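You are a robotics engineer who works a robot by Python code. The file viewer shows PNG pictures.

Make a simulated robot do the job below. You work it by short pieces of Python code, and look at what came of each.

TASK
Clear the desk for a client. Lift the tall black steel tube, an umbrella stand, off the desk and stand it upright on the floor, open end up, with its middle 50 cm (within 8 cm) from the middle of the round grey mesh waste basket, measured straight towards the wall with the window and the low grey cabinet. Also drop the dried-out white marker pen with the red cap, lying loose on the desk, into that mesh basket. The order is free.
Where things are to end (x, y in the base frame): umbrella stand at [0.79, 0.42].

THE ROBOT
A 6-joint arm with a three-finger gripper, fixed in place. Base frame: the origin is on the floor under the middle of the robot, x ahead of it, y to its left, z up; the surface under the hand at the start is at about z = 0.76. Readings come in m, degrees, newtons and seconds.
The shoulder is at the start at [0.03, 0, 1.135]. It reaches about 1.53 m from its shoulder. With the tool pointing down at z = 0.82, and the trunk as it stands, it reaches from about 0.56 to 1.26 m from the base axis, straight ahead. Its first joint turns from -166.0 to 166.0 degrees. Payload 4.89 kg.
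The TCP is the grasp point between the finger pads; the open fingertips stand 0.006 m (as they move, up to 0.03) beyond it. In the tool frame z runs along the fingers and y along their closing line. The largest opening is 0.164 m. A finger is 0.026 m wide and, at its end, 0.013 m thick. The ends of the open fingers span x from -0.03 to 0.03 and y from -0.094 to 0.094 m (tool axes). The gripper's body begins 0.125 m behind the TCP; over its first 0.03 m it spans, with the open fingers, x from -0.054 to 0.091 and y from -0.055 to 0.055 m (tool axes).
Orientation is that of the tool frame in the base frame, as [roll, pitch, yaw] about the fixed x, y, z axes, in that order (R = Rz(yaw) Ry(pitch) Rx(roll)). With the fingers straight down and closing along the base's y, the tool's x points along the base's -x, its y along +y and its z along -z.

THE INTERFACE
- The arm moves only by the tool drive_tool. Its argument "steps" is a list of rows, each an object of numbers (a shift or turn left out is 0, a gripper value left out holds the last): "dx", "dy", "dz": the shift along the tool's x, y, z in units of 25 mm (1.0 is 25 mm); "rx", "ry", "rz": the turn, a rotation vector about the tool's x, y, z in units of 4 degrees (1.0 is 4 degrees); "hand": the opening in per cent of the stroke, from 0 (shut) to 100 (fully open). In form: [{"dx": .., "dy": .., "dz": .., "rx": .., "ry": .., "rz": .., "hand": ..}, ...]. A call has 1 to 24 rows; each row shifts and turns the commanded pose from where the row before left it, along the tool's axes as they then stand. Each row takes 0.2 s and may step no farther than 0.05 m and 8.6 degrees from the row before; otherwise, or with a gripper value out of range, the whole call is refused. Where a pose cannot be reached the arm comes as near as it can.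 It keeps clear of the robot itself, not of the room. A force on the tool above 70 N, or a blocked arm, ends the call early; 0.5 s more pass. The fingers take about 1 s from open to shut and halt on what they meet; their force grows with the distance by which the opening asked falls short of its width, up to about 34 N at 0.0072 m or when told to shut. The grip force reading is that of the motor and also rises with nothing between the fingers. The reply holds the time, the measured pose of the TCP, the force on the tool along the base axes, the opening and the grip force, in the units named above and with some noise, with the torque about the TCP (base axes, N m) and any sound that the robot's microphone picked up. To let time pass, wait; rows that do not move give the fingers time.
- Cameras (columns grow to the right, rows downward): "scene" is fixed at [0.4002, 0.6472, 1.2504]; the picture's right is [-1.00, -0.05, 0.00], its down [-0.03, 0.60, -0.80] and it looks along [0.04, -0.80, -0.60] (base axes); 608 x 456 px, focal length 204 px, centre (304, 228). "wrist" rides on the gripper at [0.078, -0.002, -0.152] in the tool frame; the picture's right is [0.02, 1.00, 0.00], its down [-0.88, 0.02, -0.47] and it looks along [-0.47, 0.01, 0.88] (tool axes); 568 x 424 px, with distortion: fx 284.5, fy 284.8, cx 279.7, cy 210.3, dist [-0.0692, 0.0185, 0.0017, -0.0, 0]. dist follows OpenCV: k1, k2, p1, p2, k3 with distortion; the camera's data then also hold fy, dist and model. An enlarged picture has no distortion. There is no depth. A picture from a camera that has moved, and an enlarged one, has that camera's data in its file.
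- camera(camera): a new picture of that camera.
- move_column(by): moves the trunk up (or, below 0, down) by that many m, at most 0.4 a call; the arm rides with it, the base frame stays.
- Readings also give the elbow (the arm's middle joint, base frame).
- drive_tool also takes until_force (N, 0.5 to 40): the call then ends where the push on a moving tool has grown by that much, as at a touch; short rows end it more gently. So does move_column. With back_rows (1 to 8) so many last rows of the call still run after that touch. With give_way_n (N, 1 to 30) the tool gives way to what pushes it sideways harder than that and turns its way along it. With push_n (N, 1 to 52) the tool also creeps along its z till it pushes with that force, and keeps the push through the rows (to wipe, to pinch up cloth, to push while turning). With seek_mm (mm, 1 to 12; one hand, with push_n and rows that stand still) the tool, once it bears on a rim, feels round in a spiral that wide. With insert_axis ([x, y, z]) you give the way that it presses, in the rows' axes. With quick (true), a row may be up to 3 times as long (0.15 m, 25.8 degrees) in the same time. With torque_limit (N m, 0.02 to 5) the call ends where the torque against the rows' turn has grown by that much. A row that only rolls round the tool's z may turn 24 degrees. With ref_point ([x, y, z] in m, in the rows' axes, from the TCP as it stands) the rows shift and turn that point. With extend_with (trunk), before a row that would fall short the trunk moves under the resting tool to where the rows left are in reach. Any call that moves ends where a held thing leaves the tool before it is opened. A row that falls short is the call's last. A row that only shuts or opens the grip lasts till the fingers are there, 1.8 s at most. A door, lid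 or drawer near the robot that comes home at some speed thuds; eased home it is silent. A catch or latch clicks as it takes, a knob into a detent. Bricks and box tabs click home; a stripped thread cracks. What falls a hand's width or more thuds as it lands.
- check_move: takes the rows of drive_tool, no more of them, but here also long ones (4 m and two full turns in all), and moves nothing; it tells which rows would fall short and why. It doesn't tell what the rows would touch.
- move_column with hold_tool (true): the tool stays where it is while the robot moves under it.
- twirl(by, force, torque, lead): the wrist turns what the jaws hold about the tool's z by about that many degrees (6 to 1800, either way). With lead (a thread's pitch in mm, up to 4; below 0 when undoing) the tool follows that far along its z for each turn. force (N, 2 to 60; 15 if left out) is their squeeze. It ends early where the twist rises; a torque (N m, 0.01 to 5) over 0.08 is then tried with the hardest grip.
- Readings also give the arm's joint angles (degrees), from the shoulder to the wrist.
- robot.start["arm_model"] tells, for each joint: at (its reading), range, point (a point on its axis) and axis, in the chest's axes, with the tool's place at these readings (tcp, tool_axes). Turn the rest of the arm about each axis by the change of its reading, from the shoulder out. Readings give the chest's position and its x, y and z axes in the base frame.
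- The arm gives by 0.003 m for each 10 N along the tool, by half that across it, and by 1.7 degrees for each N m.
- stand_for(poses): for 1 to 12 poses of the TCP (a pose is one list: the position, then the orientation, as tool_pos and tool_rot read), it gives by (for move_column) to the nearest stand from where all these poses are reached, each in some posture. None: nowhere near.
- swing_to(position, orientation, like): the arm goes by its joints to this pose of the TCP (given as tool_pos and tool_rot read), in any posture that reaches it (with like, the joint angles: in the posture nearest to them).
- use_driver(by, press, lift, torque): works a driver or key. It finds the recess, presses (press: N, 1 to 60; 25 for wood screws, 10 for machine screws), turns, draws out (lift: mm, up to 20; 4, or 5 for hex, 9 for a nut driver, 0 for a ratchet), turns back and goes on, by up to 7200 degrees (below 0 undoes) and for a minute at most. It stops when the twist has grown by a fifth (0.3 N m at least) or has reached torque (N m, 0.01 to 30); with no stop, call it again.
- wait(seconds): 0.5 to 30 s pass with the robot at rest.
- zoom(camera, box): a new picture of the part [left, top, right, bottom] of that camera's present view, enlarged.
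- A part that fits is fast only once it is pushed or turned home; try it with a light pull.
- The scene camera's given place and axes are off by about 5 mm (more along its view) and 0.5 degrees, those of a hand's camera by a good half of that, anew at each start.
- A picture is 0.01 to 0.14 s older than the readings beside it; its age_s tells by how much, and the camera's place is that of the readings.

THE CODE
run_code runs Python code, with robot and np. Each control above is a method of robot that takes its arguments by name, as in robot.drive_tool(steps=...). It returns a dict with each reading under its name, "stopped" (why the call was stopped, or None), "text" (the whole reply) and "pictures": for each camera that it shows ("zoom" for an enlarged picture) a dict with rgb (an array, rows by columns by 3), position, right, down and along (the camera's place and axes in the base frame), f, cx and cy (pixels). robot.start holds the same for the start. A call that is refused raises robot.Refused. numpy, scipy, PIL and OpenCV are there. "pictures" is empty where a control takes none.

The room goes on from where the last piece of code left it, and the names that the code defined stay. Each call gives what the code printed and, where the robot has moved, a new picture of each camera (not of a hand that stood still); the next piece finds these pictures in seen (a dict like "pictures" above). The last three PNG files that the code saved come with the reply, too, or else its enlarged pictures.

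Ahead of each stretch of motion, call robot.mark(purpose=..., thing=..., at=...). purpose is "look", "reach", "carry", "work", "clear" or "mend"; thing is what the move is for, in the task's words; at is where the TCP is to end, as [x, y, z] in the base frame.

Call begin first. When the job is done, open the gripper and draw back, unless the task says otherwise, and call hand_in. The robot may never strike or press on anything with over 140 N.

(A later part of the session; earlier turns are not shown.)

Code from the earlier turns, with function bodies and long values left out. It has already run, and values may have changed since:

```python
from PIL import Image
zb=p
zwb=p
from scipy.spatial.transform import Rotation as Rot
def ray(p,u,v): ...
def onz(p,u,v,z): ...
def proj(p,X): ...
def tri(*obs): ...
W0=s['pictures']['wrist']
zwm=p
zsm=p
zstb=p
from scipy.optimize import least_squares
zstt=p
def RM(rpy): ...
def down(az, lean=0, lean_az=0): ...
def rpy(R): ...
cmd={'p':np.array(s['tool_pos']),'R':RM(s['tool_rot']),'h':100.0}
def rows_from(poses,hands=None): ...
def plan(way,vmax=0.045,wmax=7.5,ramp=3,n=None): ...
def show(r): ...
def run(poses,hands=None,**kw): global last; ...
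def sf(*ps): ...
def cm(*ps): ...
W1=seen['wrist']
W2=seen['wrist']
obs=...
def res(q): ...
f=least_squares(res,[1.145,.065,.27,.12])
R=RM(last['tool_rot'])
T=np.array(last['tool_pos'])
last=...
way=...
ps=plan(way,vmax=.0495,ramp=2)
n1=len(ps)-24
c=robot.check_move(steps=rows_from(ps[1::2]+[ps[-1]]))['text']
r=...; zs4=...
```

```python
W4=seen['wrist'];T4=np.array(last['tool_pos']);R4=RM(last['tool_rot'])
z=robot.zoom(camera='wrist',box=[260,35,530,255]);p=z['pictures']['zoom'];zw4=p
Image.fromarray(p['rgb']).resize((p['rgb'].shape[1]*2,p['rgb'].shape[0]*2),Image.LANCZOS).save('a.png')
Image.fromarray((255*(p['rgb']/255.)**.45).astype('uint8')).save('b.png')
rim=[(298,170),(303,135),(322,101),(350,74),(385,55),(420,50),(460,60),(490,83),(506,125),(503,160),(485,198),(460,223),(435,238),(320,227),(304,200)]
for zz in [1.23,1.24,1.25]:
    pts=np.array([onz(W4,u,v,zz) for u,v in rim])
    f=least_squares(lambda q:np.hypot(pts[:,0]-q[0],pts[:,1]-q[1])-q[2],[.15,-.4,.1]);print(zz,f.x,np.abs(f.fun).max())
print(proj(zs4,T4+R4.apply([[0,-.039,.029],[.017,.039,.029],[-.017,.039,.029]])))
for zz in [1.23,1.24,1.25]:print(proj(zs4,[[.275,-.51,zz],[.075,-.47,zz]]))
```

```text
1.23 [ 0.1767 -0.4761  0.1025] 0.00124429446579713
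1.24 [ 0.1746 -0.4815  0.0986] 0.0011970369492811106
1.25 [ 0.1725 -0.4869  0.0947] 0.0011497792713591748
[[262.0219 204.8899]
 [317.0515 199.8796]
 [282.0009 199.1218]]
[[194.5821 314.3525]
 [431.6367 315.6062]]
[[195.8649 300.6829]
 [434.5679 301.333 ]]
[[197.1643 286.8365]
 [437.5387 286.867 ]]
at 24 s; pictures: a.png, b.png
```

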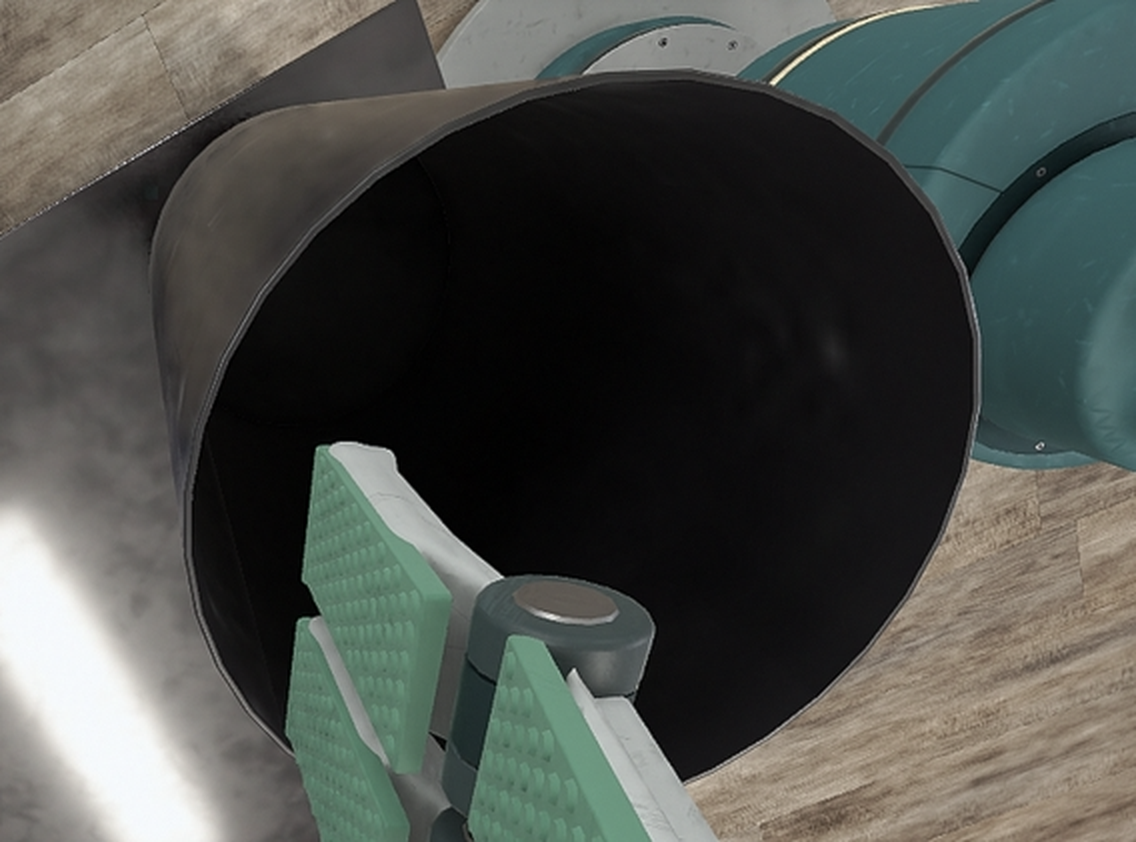

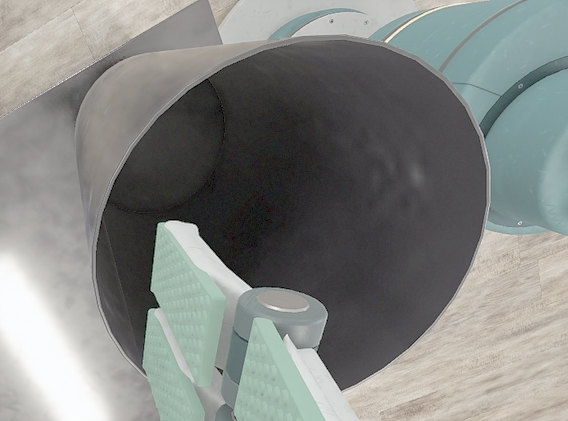

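```python
robot.mark(purpose='reach',thing='umbrella stand (black steel tube)',at=[.2008,-.574,1.203])
r=run(plan([([.2005,-.576,1.28],down(196)),([.2008,-.574,1.203],down(196))],vmax=.03,ramp=2))
z=robot.zoom(camera='wrist',box=[170,90,400,300]);p=z['pictures']['zoom'];Image.fromarray(p['rgb']).save('a.png');zw5=p
```

```text
time: 25.7
tool_pos: [0.2029, -0.5747, 1.2045]
tool_rot: [-180.0, -0.2, -164.1]
contact_force: [0.6, 0.5, -0.5]
moment: [-0.01, 0.0, 0.02]
gripper_width: 0.0654
grip_force: 0.1
joint angles: [73.3, -4.2, 0.0, 97.6, -0.1, 90.0, -89.2]
elbow: [0.0204, 0.0406, 1.575]
joints allow a turn about the tool's z of: [260.0, -80.0]
trunk travel left (down, up): [-0.032, 0.358]
chest position: [0.0005, 0.0003, 0.9833]
chest axes: [[1.0, 0.0, 0.0], [0.0, 1.0, 0.0001], [0.0, -0.0001, 1.0]]
at 26 s; pictures: scene, wrist, a.png
```

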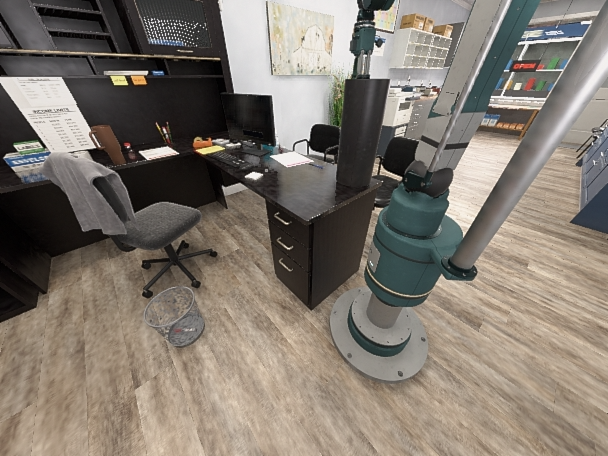

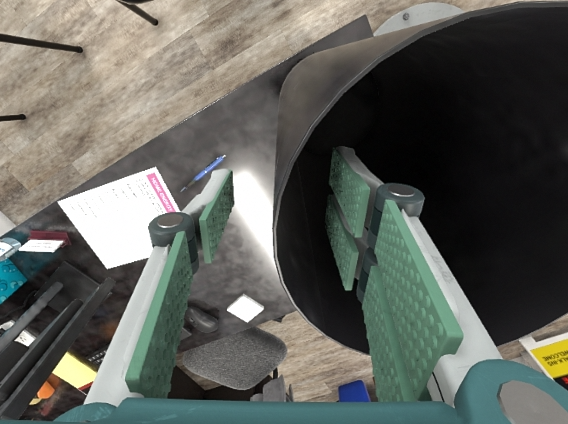

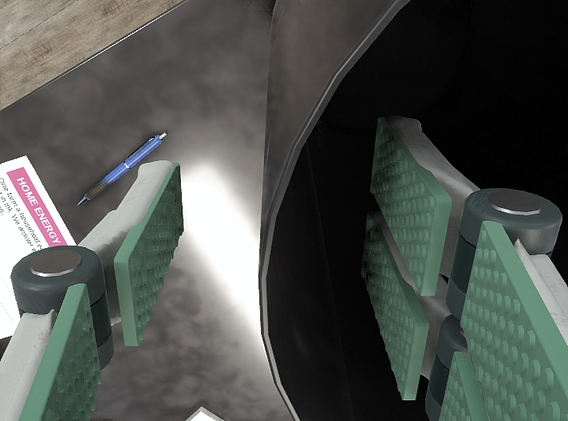

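```python
W5=seen['wrist'];T5=np.array(last['tool_pos']);R5=RM(last['tool_rot'])
rim5=[(274,250),(279,200),(292,163),(313,127),(340,96),(375,63),(418,36),(470,15),(530,4),(295,305),(330,338),(360,353),(500,341),(560,313)]
obs=[(W4,rim),(W5,rim5)]
f=least_squares(res,[.175,-.48,1.24,.1]);print(f.x,np.abs(f.fun).max());rimfit=f.x
print('rim centre in tool',R5.inv().apply(f.x[:3]-T5))
r=robot.drive_tool(steps=[{'hand':0}]);last=r;print(r['text'])
```

```text
[ 0.1763 -0.4803  1.2365  0.1004] 0.003197332859126295
rim centre in tool [-0.0001  0.098  -0.032 ]
time: 26.9
tool_pos: [0.2028, -0.5745, 1.2048]
tool_rot: [179.9, -0.2, -164.3]
contact_force: [0.4, 0.4, 1.0]
mean force: [0.14, -0.15, 0.06]
moment: [-0.01, 0.06, -0.1]
gripper_width: 0.0087
grip_force: 33.5
joint angles: [73.3, -4.1, 0.0, 97.6, -0.1, 90.0, -89.0]
elbow: [0.0204, 0.0406, 1.575]
joints allow a turn about the tool's z of: [260.0, -80.0]
trunk travel left (down, up): [-0.032, 0.358]
chest position: [0.0005, 0.0003, 0.9833]
chest axes: [[1.0, 0.0, 0.0], [0.0, 1.0, 0.0], [0.0, 0.0, 1.0]]
at 27 s; pictures: scene, wrist
```

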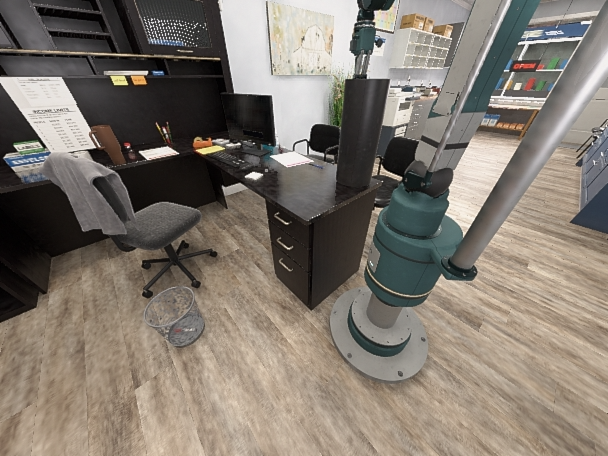

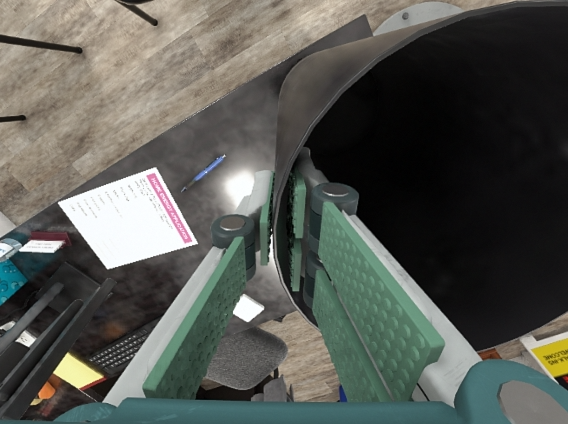

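```python
W6=seen['wrist']
robot.mark(purpose='carry',thing='umbrella stand (black steel tube)',at=[.817,.326,.445])
r=run(plan([([.2008,-.574,1.263],down(196))],vmax=.01,ramp=2))
z=robot.zoom(camera='scene',box=[290,50,450,210]);p=z['pictures']['zoom'];Image.fromarray(p['rgb']).save('a.png');zs7=p
```

```text
time: 28.9
tool_pos: [0.2019, -0.573, 1.2629]
tool_rot: [-179.8, -0.1, -164.1]
contact_force: [0.8, -0.2, -3.7]
moment: [-0.2, -0.13, -0.01]
gripper_width: 0.0093
grip_force: 33.7
joint angles: [73.3, -5.0, 0.0, 91.3, -0.1, 89.7, -89.2]
elbow: [0.0155, 0.0501, 1.5744]
joints allow a turn about the tool's z of: [260.0, -80.0]
trunk travel left (down, up): [-0.032, 0.358]
chest position: [0.0006, 0.0001, 0.9832]
chest axes: [[1.0, 0.0, -0.0001], [0.0, 1.0, 0.0003], [0.0001, -0.0003, 1.0]]
at 29 s; pictures: scene, wrist, a.png
```

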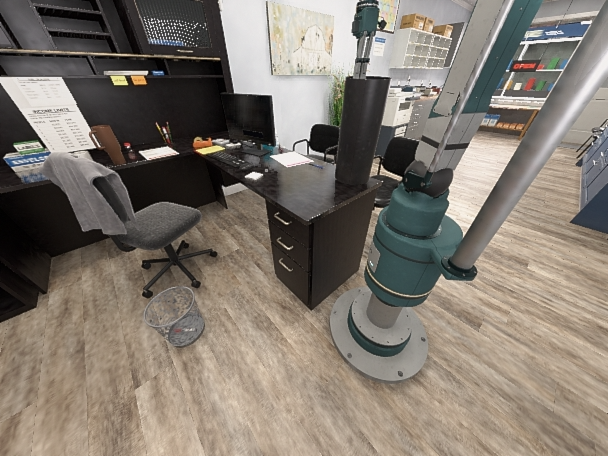

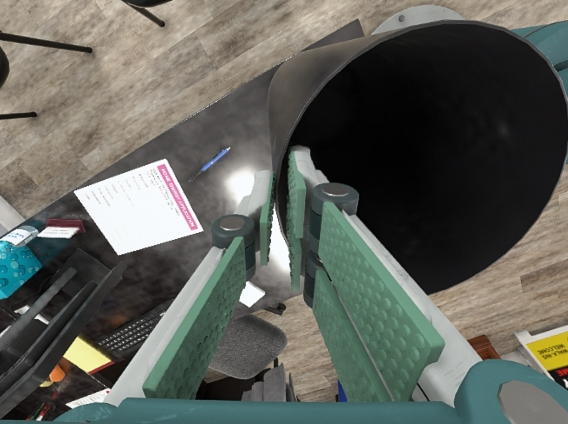

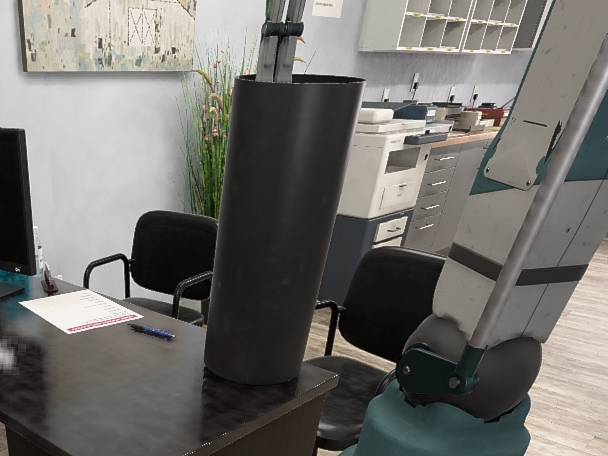

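```python
W7=seen['wrist'];T7=np.array(last['tool_pos']);R7=RM(last['tool_rot'])
z=robot.zoom(camera='wrist',box=[200,110,380,310]);p=z['pictures']['zoom'];Image.fromarray(p['rgb']).resize((1136,848),Image.LANCZOS).save('a.png');zw7=p;print(z['text'])
z=robot.zoom(camera='scene',box=[335,50,400,100]);p=z['pictures']['zoom'];Image.fromarray(p['rgb']).save('b.png');zs7t=p
z=robot.zoom(camera='scene',box=[320,150,400,210]);p=z['pictures']['zoom'];Image.fromarray(p['rgb']).save('c.png');zs7b=p;print(z['text'])
```

```text
2.07 times; it has an f, cx and cy of its own
7.60 times; it has an f, cx and cy of its own
at 29 s; pictures: a.png, b.png, c.png
```

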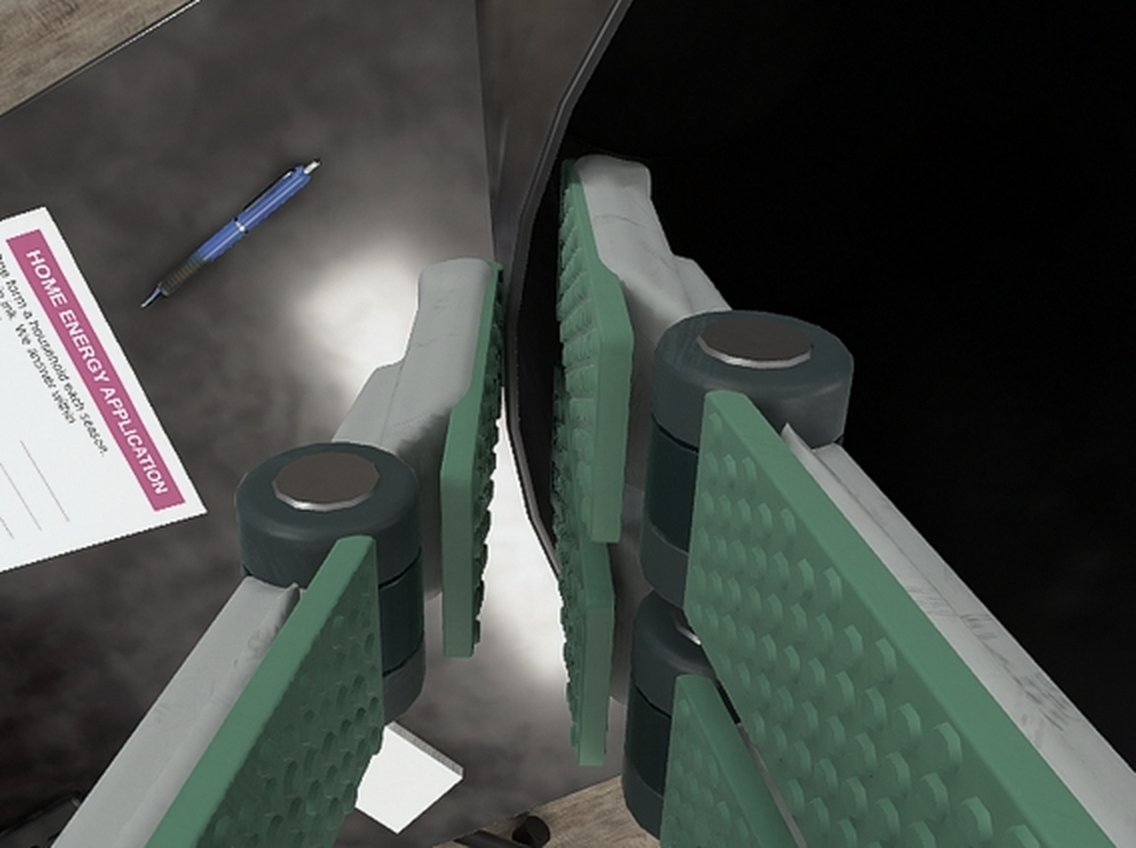

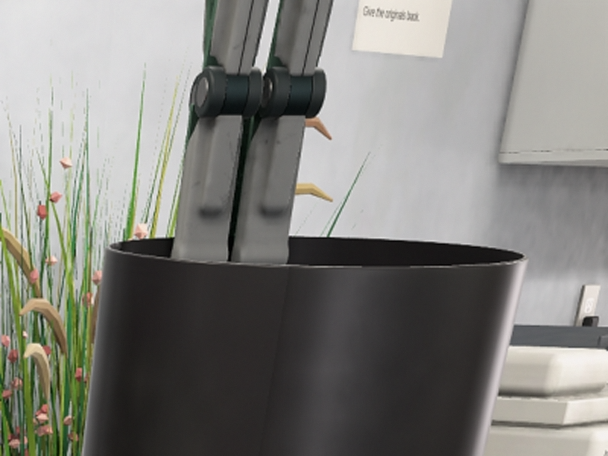

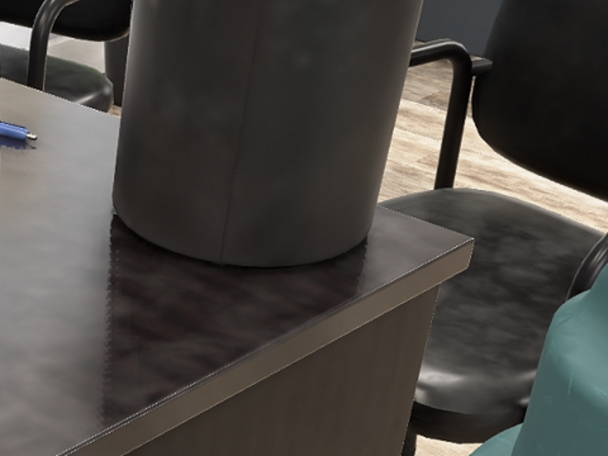

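```python
robot.mark(purpose='mend',thing='umbrella stand (black steel tube)',at=[.2008,-.574,1.263])
r=robot.wait(seconds=0.5);last=r;print(r['text'])
z=robot.zoom(camera='scene',box=[335,50,400,100]);p=z['pictures']['zoom'];Image.fromarray(p['rgb']).save('b.png');zs8t=p
z=robot.zoom(camera='scene',box=[320,150,400,210]);p=z['pictures']['zoom'];Image.fromarray(p['rgb']).save('c.png');zs8b=p
```

```text
time: 29.4
tool_pos: [0.202, -0.5729, 1.2629]
tool_rot: [-179.7, -0.1, -164.1]
contact_force: [0.6, 0.8, -2.8]
mean force: [-0.14, -0.57, -2.92]
moment: [-0.21, -0.04, -0.02]
gripper_width: 0.0093
grip_force: 33.7
joint angles: [73.3, -5.0, 0.0, 91.3, -0.1, 89.6, -89.2]
elbow: [0.0126, 0.0513, 1.573]
trunk travel left (down, up): [-0.032, 0.358]
chest position: [0.0006, 0.0001, 0.9833]
chest axes: [[1.0, 0.0, -0.0001], [0.0, 1.0, 0.0002], [0.0001, -0.0002, 1.0]]
at 29 s; pictures: scene, wrist, b.png, c.png
```

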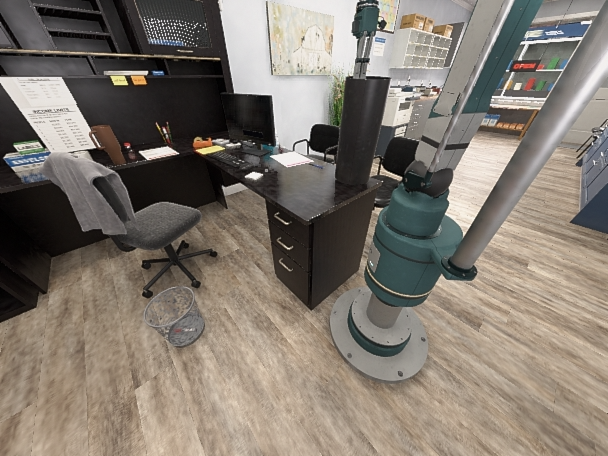

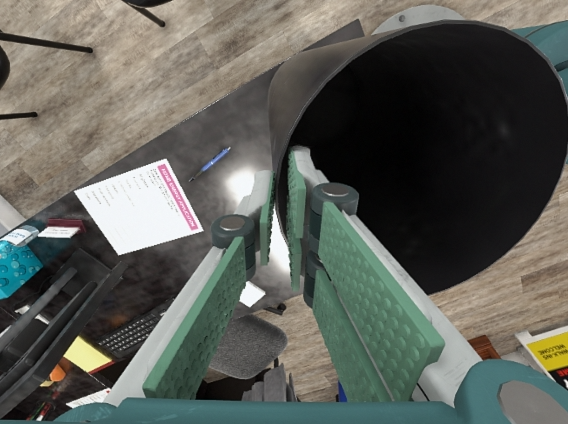

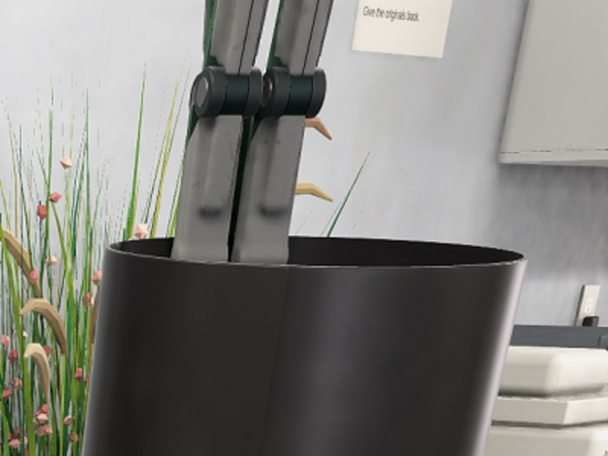

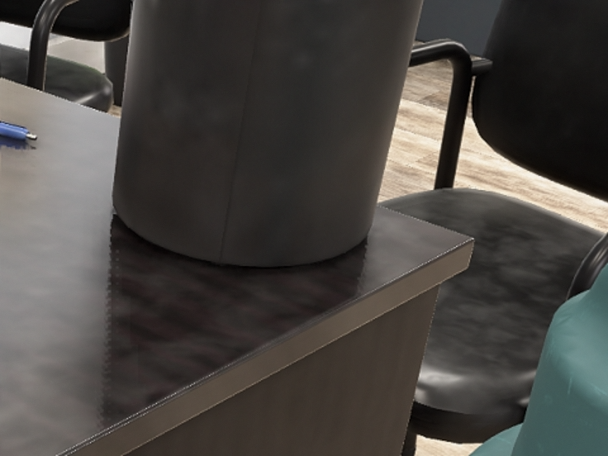

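```python
def adj(p,e):
    B=np.stack([p['right'],p['down'],p['along']],1);B2=B@Rot.from_rotvec(e[3:]).as_matrix()
    q={k:v for k,v in p.items() if k!='rgb'};q['position']=np.array(p['position'])+B@e[:3];q['right'],q['down'],q['along']=B2.T;return q
th=np.linspace(0,2*np.pi,241)
def circ(c,tilt,R):
    return np.array(c)+Rot.from_rotvec([*tilt,0]).apply(np.stack([R*np.cos(th),R*np.sin(th),0*th],1))
def cres(p,C,pts):
    U=proj(p,C);A=U[:-1];D=U[1:]-A;out=[]
    for x in np.array(pts,float):
        t=np.clip(((x-A)*D).sum(1)/((D*D).sum(1)+1e-12),0,1);E=x-A-t[:,None]*D;d=np.linalg.norm(E,axis=1);i=d.argmin()
        out.append(d[i]*np.sign(D[i,0]*E[i,1]-D[i,1]*E[i,0]))
    return np.array(out)
base0=[(122,228),(135,245),(165,262),(200,273),(232,279),(280,282),(320,279),(355,270),(378,255)]
top0=[(97,196),(531,196),(300,197),(300,191)]
base7=[(113,211),(130,232),(165,250),(200,261),(222,265),(270,267),(310,262),(345,251),(366,237)]
top7=[(105,248),(528,258),(300,236.5),(420,242),(150,238),(180,261),(290,265),(400,267),(480,265)]
rim7=[(276,190),(281,155),(295,122),(322,84),(360,50),(400,29),(450,19),(500,27),(540,50),(562,90),(563,150),(545,200),(510,247),(470,279),(432,294),(285,240)]
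pairs=[(W0,204.5,131,zsm,285,168),(W0,135,43,zsm,485,122),(W1,280.5,284.5,zsm,285,168),(zwm,451,218,zsm,268,256)]
def model(q):
    es,ew=q[:6],q[6:12];R,H,x0,y0,zd=q[12:17];c=q[17:20];t=q[20:22]
    ax=Rot.from_rotvec([*t,0]).apply([0,0,1])
    o=[es/np.r_[.005,.005,.008,[.008]*3],ew/np.r_[[.003]*3,[.005]*3],[(zd-.761)/.002]]
    o+=[cres(adj(zstb,es),circ([x0,y0,zd],[0,0],R),base0)/1.5,cres(adj(zstt,es),circ([x0,y0,zd+H],[0,0],R),top0)/1.5]
    o+=[cres(adj(W4,ew),circ([x0,y0,zd+H],[0,0],R),rim)/1.5,cres(adj(W5,ew),circ([x0,y0,zd+H],[0,0],R),rim5)/2]
    o+=[cres(adj(zs7b,es),circ(c-H*ax,t,R),base7)/1.5,cres(adj(zs7t,es),circ(c,t,R),top7)/1.5,cres(adj(W7,ew),circ(c,t,R),rim7)/2]
    o+=[[tri((adj(a,ew),u,v),(adj(b,es),u2,v2))[1][0]/.001 for a,u,v,b,u2,v2 in pairs]]
    return np.concatenate(o)
q0=np.r_[np.zeros(12),.099,.48,.175,-.481,.761,.175,-.481,1.25,-.09,-.03]
F=least_squares(model,q0,loss='soft_l1',x_scale=.01);q=F.x;print(q,np.sqrt((F.fun**2).mean()))
ES,EW,TR,TH=q[:6],q[6:12],q[12],q[13]
ax=Rot.from_rotvec([*q[20:22],0]).apply([0,0,1]);print('axis',ax,np.degrees(np.arccos(ax[2])))
B=circ(q[17:20]-TH*ax,q[20:22],TR);print('base centre',q[17:20]-TH*ax,'lowest',B[B[:,2].argmin()])
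C=circ(q[17:20],q[20:22],TR);print('rim top in tool',R7.inv().apply(C[C[:,2].argmax()]-T7))
im=np.hstack([W6['rgb'][130:330,220:350],W7['rgb'][130:330,220:350]]);Image.fromarray(im).resize((1040,800),Image.LANCZOS).save('a.png')
```

```text
[-0.0003  0.0024 -0.0024 -0.0035 -0.0062  0.0049 -0.0003 -0.0022 -0.0004
  0.0007 -0.0039  0.0009  0.1     0.4742  0.1746 -0.4822  0.7614  0.1728
 -0.4818  1.2404 -0.0524 -0.0189] 0.651347851286766
axis [-0.0189  0.0523  0.9985] 3.1888114458272687
base centre [ 0.1817 -0.5066  0.7669] lowest [ 0.1484 -0.4124  0.7613]
rim top in tool [-0.0033 -0.0039  0.0169]
at 29 s; pictures: a.png
```

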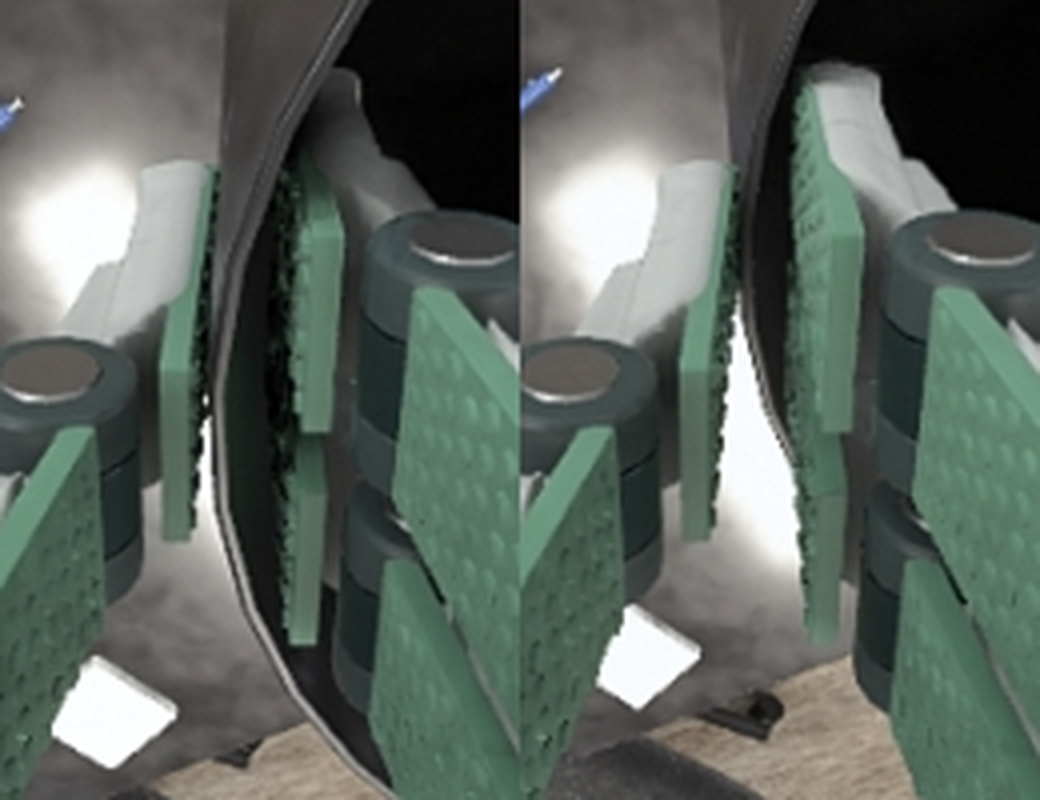

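```python
piv=B[B[:,2].argmin()];Q=Rot.from_rotvec([*q[20:22],0]).inv()
G=T7+[0,0,-.023];dG=piv+Q.apply(G-piv)-G;print(dG)
p1=cmd['p']+dG
robot.mark(purpose='mend',thing='umbrella stand (black steel tube)',at=[float(x) for x in p1+[0,0,-.012]])
ps=plan([(p1,down(196)),(p1+[0,0,-.012],down(196))],vmax=.005,ramp=1)
r=run(ps+[ps[-1]]*2,until_force=13)
z=robot.zoom(camera='scene',box=[335,50,400,100]);p=z['pictures']['zoom'];Image.fromarray(p['rgb']).save('b.png');zs9t=p
z=robot.zoom(camera='scene',box=[320,150,400,210]);p=z['pictures']['zoom'];Image.fromarray(p['rgb']).save('c.png');zs9b=p
```

```text
[ 0.0089 -0.0248 -0.0102]
time: 31.9
tool_pos: [0.2086, -0.6024, 1.2534]
tool_rot: [-179.7, -0.3, -163.7]
contact_force: [0.1, -4.0, 1.0]
moment: [-0.13, 0.02, 0.11]
gripper_width: 0.0088
grip_force: 33.5
joint angles: [73.1, -2.0, 0.0, 92.5, -0.3, 89.7, -89.4]
elbow: [0.0244, 0.0244, 1.5764]
joints allow a turn about the tool's z of: [260.0, -80.0]
trunk travel left (down, up): [-0.03, 0.36]
chest position: [0.0005, 0.0002, 0.9833]
chest axes: [[1.0, 0.0, 0.0001], [0.0, 1.0, 0.0002], [-0.0001, -0.0002, 1.0]]
stopped in row 10: the force on the tool changed by as much as was asked; the commanded pose now lies on the row's line, as far along as the tool got
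at 32 s; pictures: scene, wrist, b.png, c.png
```

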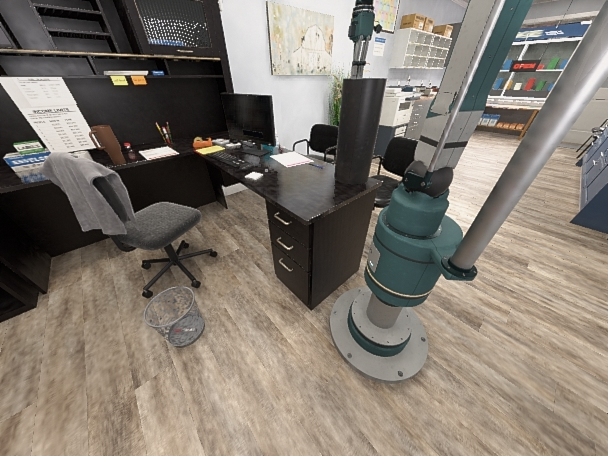

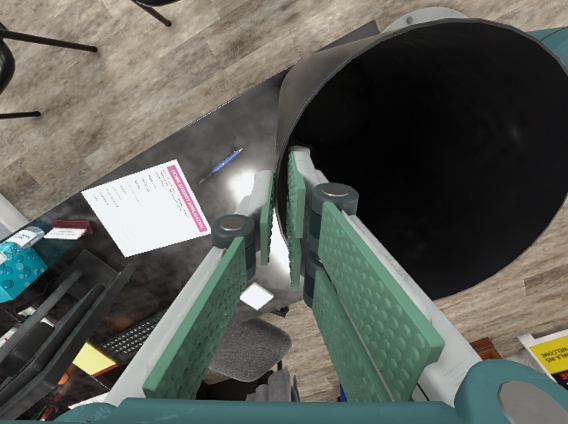

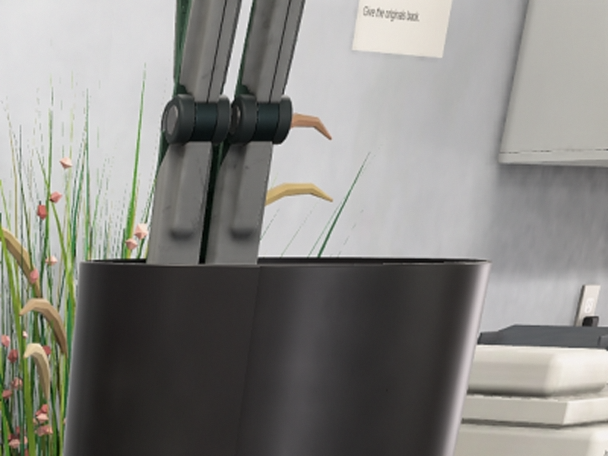

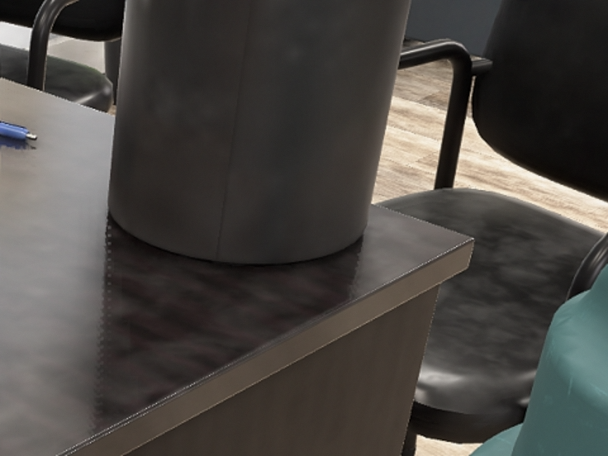

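```python
print(len(ps))
r=robot.wait(seconds=0.5);last=r;print(r['text'])
W9=robot.camera(camera='wrist')['pictures']['wrist'];T9=np.array(last['tool_pos']);R9=RM(last['tool_rot'])
def fit_tube(obs,x0):
    def m(v):
        c,t=v[:3],v[3:];ax=Rot.from_rotvec([*t,0]).apply([0,0,1])
        return np.concatenate([cres(adj(p,e),circ(c-k*TH*ax,t,TR),pts) for p,e,k,pts in obs])
    f=least_squares(m,x0,loss='soft_l1',x_scale=.01);v=f.x;ax=Rot.from_rotvec([*v[3:],0]).apply([0,0,1])
    Bc=circ(v[:3]-TH*ax,v[3:],TR)
    print('top',v[:3],'axis',ax,'tilt',np.degrees(np.arccos(ax[2])).round(2),'base',v[:3]-TH*ax,'lowest',Bc[Bc[:,2].argmin()],'rms',np.sqrt((f.fun**2).mean()).round(2));return v
v9=fit_tube([(zs9b,ES,1,[(108,213),(125,231),(160,249),(215,262),(260,264),(305,260),(345,248),(364,235)]),(zs9t,ES,0,[(79,262),(492,262),(300,257),(300,265)])],[.18,-.51,1.236,0,0])
print('rim centre in tool',R9.inv().apply(v9[:3]-T9))
im=np.hstack([W6['rgb'][130:330,220:350],W7['rgb'][130:330,220:350],W9['rgb'][130:330,220:350]]);Image.fromarray(im).resize((1560,800),Image.LANCZOS).save('a.png')
```

```text
10
time: 32.4
tool_pos: [0.2109, -0.6011, 1.2538]
tool_rot: [-179.7, -0.3, -163.7]
contact_force: [0.5, -3.4, 1.3]
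mean force: [0.01, -4.02, 0.98]
moment: [-0.2, -0.05, 0.1]
gripper_width: 0.0088
grip_force: 33.2
joint angles: [73.1, -2.1, 0.0, 92.5, -0.3, 89.6, -89.4]
elbow: [0.0217, 0.0225, 1.5735]
trunk travel left (down, up): [-0.03, 0.36]
chest position: [0.0005, 0.0001, 0.9833]
chest axes: [[1.0, 0.0, -0.0001], [0.0, 1.0, 0.0002], [0.0001, -0.0002, 1.0]]
top [ 0.1814 -0.5093  1.2361] axis [-0.0036  0.0049  1.    ] tilt 0.35 base [ 0.1831 -0.5116  0.7619] lowest [ 0.1243 -0.4307  0.7613] rms 0.6
rim centre in tool [0.0025 0.0965 0.0172]
at 32 s; pictures: scene, wrist, a.png
```

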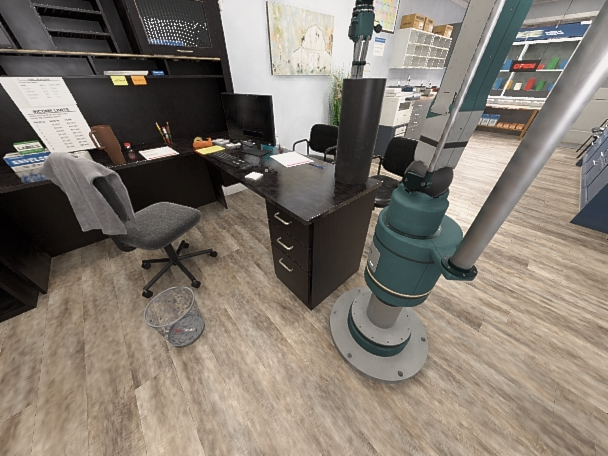

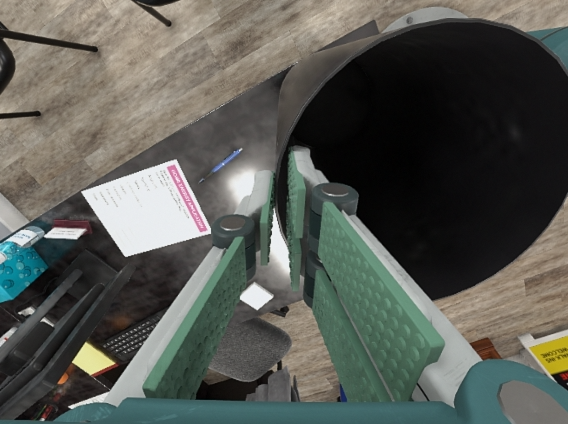

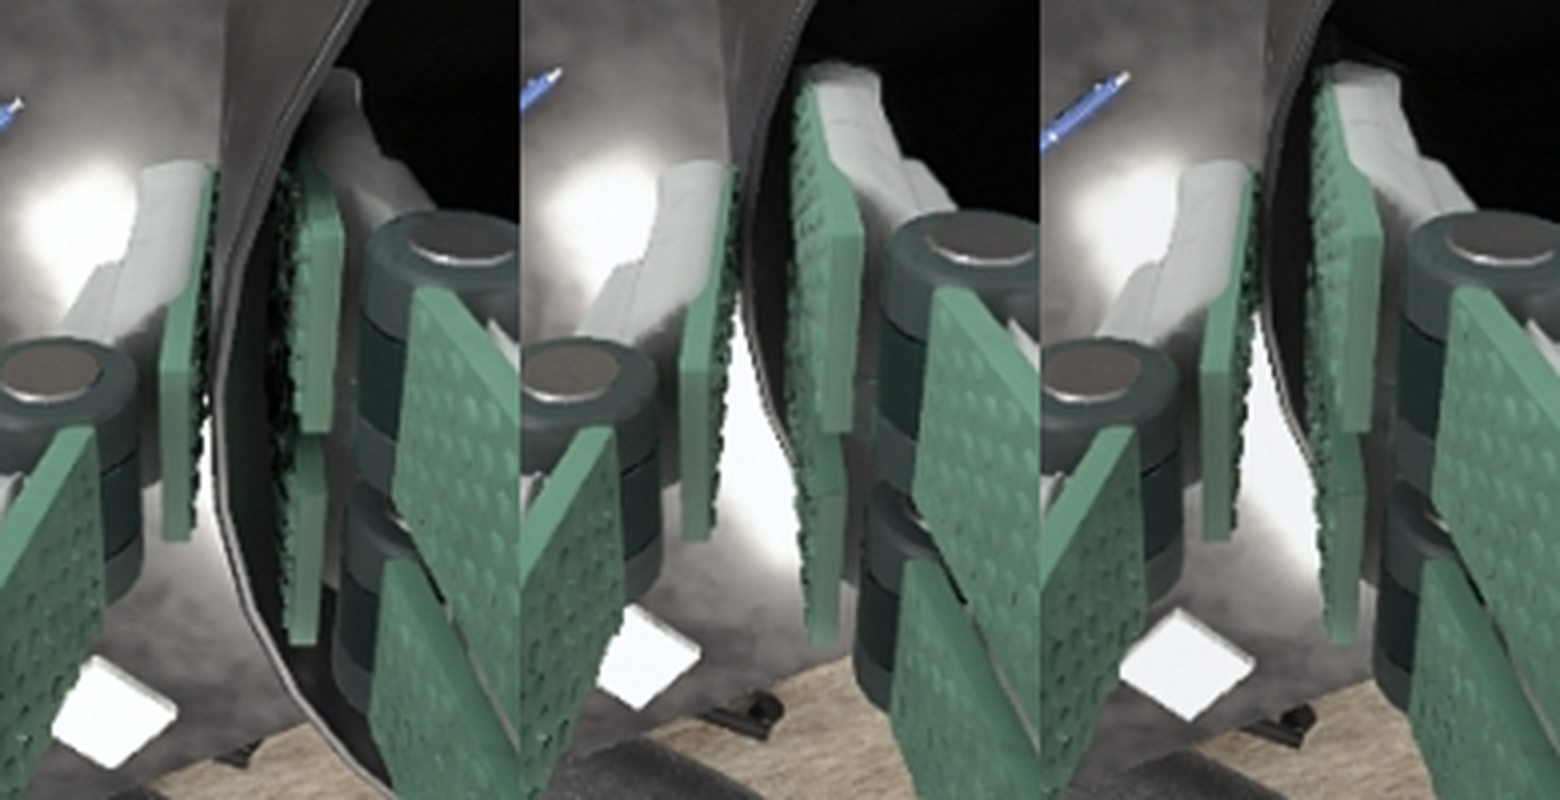

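```python
cmd['p']=np.array([p1[0],p1[1],1.2525]);cmd['R']=down(196)
g=np.array([.2097,-.6040,1.213])
robot.mark(purpose='mend',thing='umbrella stand (black steel tube)',at=[float(x) for x in g])
ps=[(cmd['p'].copy(),cmd['R'])]+plan([(g,down(196))],vmax=.02,ramp=2)
r=run(ps,[20]*len(ps))
W10=robot.camera(camera='wrist')['pictures']['wrist'];Image.fromarray(W10['rgb']).save('a.png')
if not r['stopped'] and np.linalg.norm(g-r['tool_pos'])<.005:
    r=robot.drive_tool(steps=[{'hand':0}]);last=r;print(r['text'])
z=robot.zoom(camera='scene',box=[335,50,400,100]);p=z['pictures']['zoom'];Image.fromarray(p['rgb']).save('b.png');zs11t=p
z=robot.zoom(camera='scene',box=[320,150,400,210]);p=z['pictures']['zoom'];Image.fromarray(p['rgb']).save('c.png');zs11b=p
```

```text
time: 35.2
tool_pos: [0.21, -0.6023, 1.2136]
tool_rot: [179.9, -0.2, -163.8]
contact_force: [0.2, 0.2, 0.4]
moment: [0.04, 0.01, 0.0]
gripper_width: 0.0322
grip_force: 0.1
joint angles: [73.3, -1.5, 0.0, 96.7, -0.2, 90.0, -89.3]
elbow: [0.0283, 0.0137, 1.5771]
joints allow a turn about the tool's z of: [260.0, -80.0]
trunk travel left (down, up): [-0.03, 0.36]
chest position: [0.0005, 0.0003, 0.9833]
chest axes: [[1.0, 0.0, 0.0], [0.0, 1.0, 0.0], [0.0, 0.0, 1.0]]
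time: 36.2
tool_pos: [0.2095, -0.6027, 1.2139]
tool_rot: [-180.0, -0.2, -163.7]
contact_force: [-0.4, -3.2, -0.9]
mean force: [-0.07, -1.66, 0.22]
moment: [-0.03, -0.01, 0.06]
gripper_width: 0.0086
grip_force: 33.9
joint angles: [73.3, -1.4, 0.0, 96.7, -0.2, 89.9, -89.4]
elbow: [0.0254, 0.0137, 1.5782]
joints allow a turn about the tool's z of: [260.0, -80.0]
trunk travel left (down, up): [-0.03, 0.36]
chest position: [0.0005, 0.0002, 0.9833]
chest axes: [[1.0, 0.0, 0.0], [0.0, 1.0, 0.0001], [0.0, -0.0001, 1.0]]
at 36 s; pictures: scene, wrist, a.png, b.png, c.png
```

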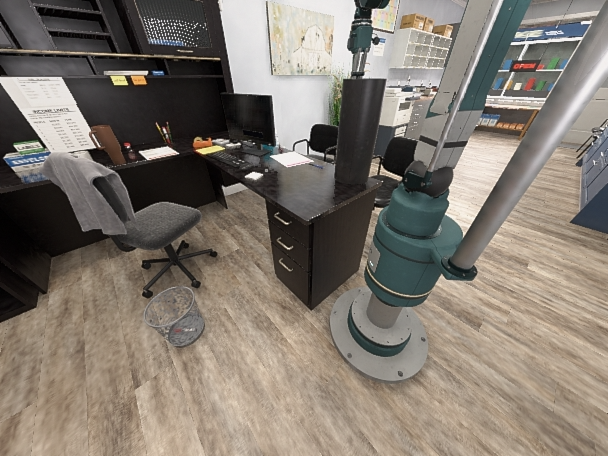

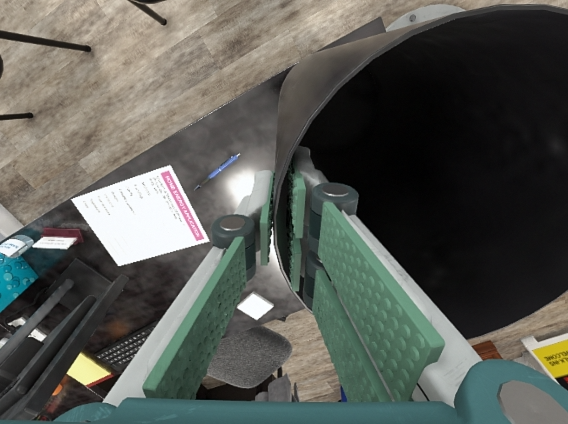

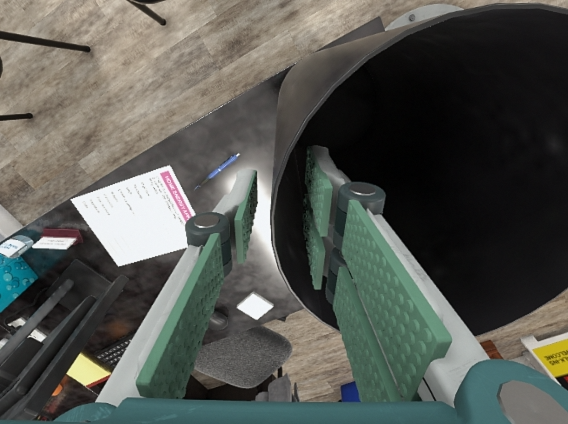

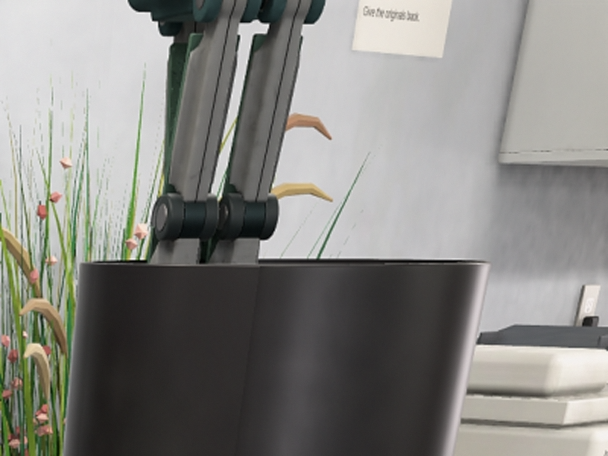

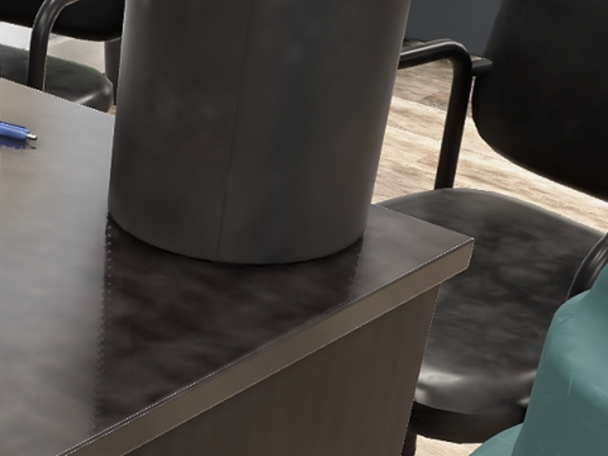

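```python
W11=seen['wrist']
robot.mark(purpose='carry',thing='umbrella stand (black steel tube)',at=[.817,.326,.452])
ps=plan([(cmd['p']+[0,-.001,.014],down(196))],vmax=.004,ramp=2)
r=run(ps+[ps[-1]]*2)
z=robot.zoom(camera='scene',box=[335,50,400,100]);p=z['pictures']['zoom'];Image.fromarray(p['rgb']).save('b.png');zs12t=p
z=robot.zoom(camera='scene',box=[320,150,400,210]);p=z['pictures']['zoom'];Image.fromarray(p['rgb']).save('c.png');zs12b=p
```

```text
time: 38.0
tool_pos: [0.2094, -0.6046, 1.2238]
tool_rot: [-178.4, 0.0, -163.9]
contact_force: [0.7, -0.5, -13.2]
mean force: [0.32, 0.16, -13.93]
moment: [-0.85, -0.39, -0.04]
gripper_width: 0.0086
grip_force: 33.6
joint angles: [73.4, -2.3, 0.0, 95.6, 0.0, 88.3, -89.4]
elbow: [0.0225, 0.0231, 1.5766]
joints allow a turn about the tool's z of: [260.0, -80.0]
trunk travel left (down, up): [-0.03, 0.36]
chest position: [0.0006, -0.0, 0.9833]
chest axes: [[1.0, 0.0, -0.0002], [0.0, 1.0, 0.0004], [0.0002, -0.0004, 1.0]]
at 38 s; pictures: scene, wrist, b.png, c.png
```

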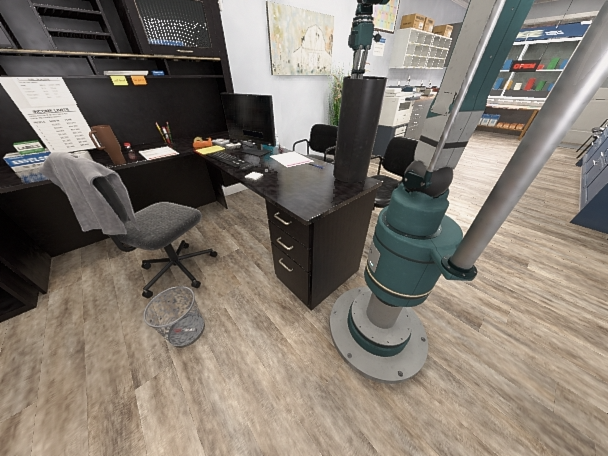

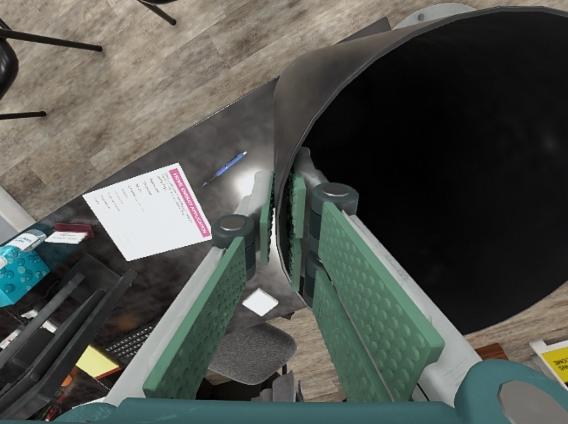

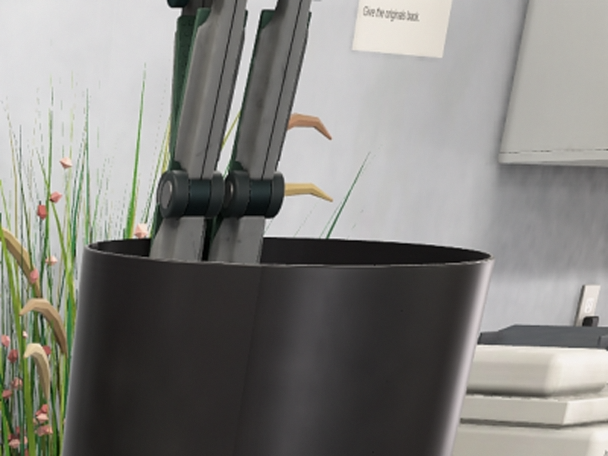

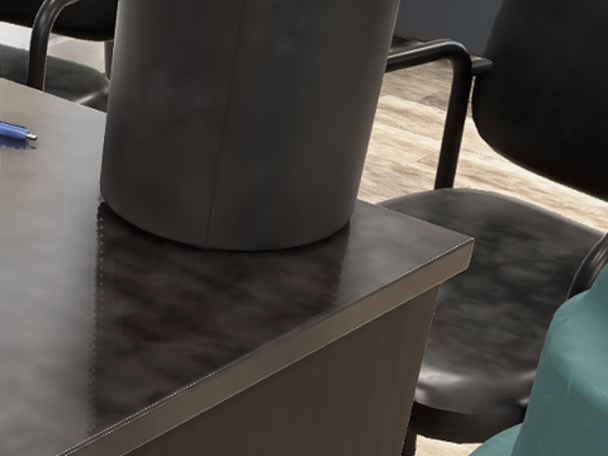

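```python
W12=seen['wrist']
ps=plan([(cmd['p']+[0,0,.014],down(196))],vmax=.004,ramp=2)
r=run(ps+[ps[-1]]*2)
z=robot.zoom(camera='scene',box=[335,50,400,100]);p=z['pictures']['zoom'];Image.fromarray(p['rgb']).save('b.png');zs13t=p
z=robot.zoom(camera='scene',box=[320,150,400,210]);p=z['pictures']['zoom'];Image.fromarray(p['rgb']).save('c.png');zs13b=p
```

```text
time: 40.1
tool_pos: [0.2089, -0.6036, 1.2427]
tool_rot: [-179.4, -0.7, -164.4]
contact_force: [-2.6, -0.1, -16.2]
mean force: [-0.06, 0.23, -15.78]
moment: [-1.67, 0.79, 0.04]
gripper_width: 0.0092
grip_force: 33.4
joint angles: [73.2, -1.8, 0.0, 93.8, -0.7, 89.5, -88.8]
elbow: [0.026, 0.0172, 1.5792]
joints allow a turn about the tool's z of: [260.0, -80.0]
trunk travel left (down, up): [-0.03, 0.36]
chest position: [0.0005, 0.0001, 0.9833]
chest axes: [[1.0, 0.0, 0.0], [0.0, 1.0, 0.0002], [0.0, -0.0002, 1.0]]
at 40 s; pictures: scene, wrist, b.png, c.png
```

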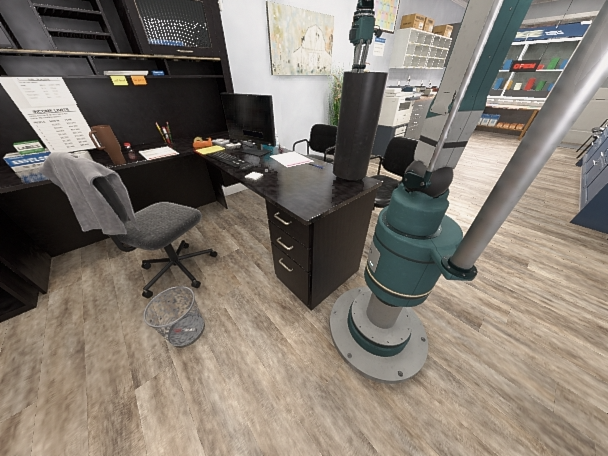

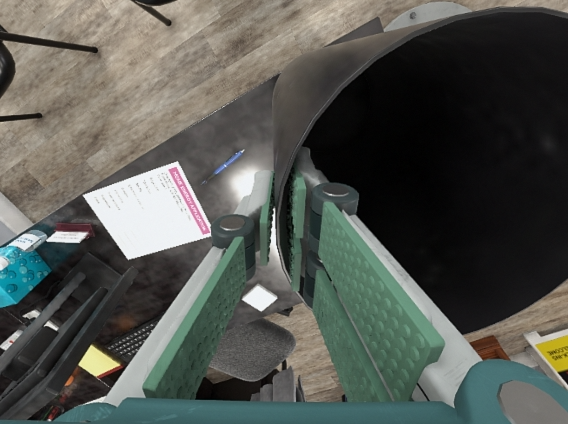

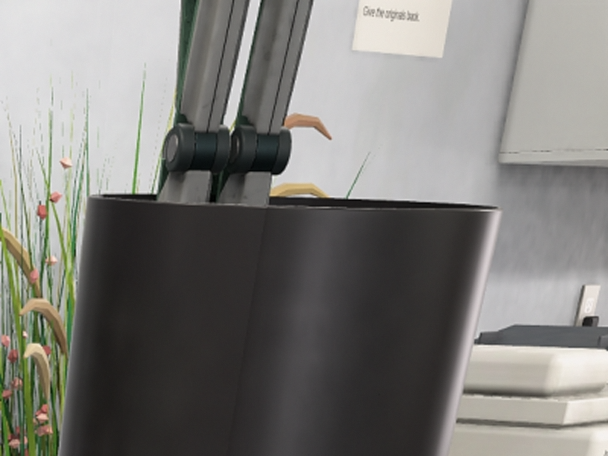

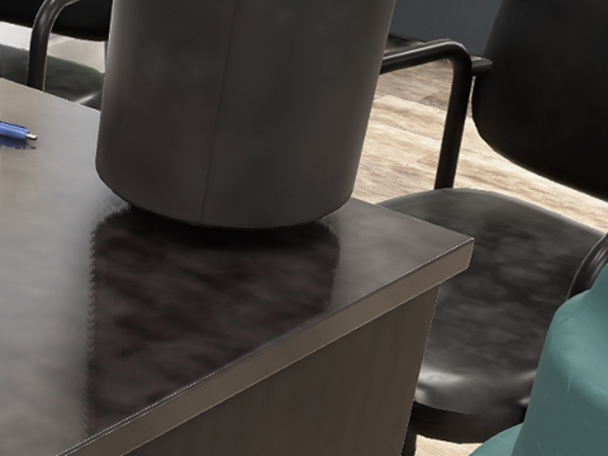

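```python
W13=seen['wrist']
z=robot.zoom(camera='scene',box=[335,50,400,100]);p=z['pictures']['zoom'];Image.fromarray(p['rgb']).save('b.png');zs14t=p;print({k:v for k,v in z.items() if k!='pictures'})
z=robot.zoom(camera='scene',box=[320,150,400,210]);p=z['pictures']['zoom'];Image.fromarray(p['rgb']).save('c.png');zs14b=p
z=robot.camera(camera='wrist');W14=z['pictures']['wrist'];Image.fromarray(W14['rgb']).save('a.png');print({k:v for k,v in z.items() if k!='pictures'})
```

```text
{'stopped': None, 'text': '9.12 times; it has an f, cx and cy of its own', '9.12 times; it has an f, cx and cy of its own': ''}
{'stopped': None, 'text': 'taken', 'taken': ''}
at 40 s; pictures: b.png, c.png, a.png
```

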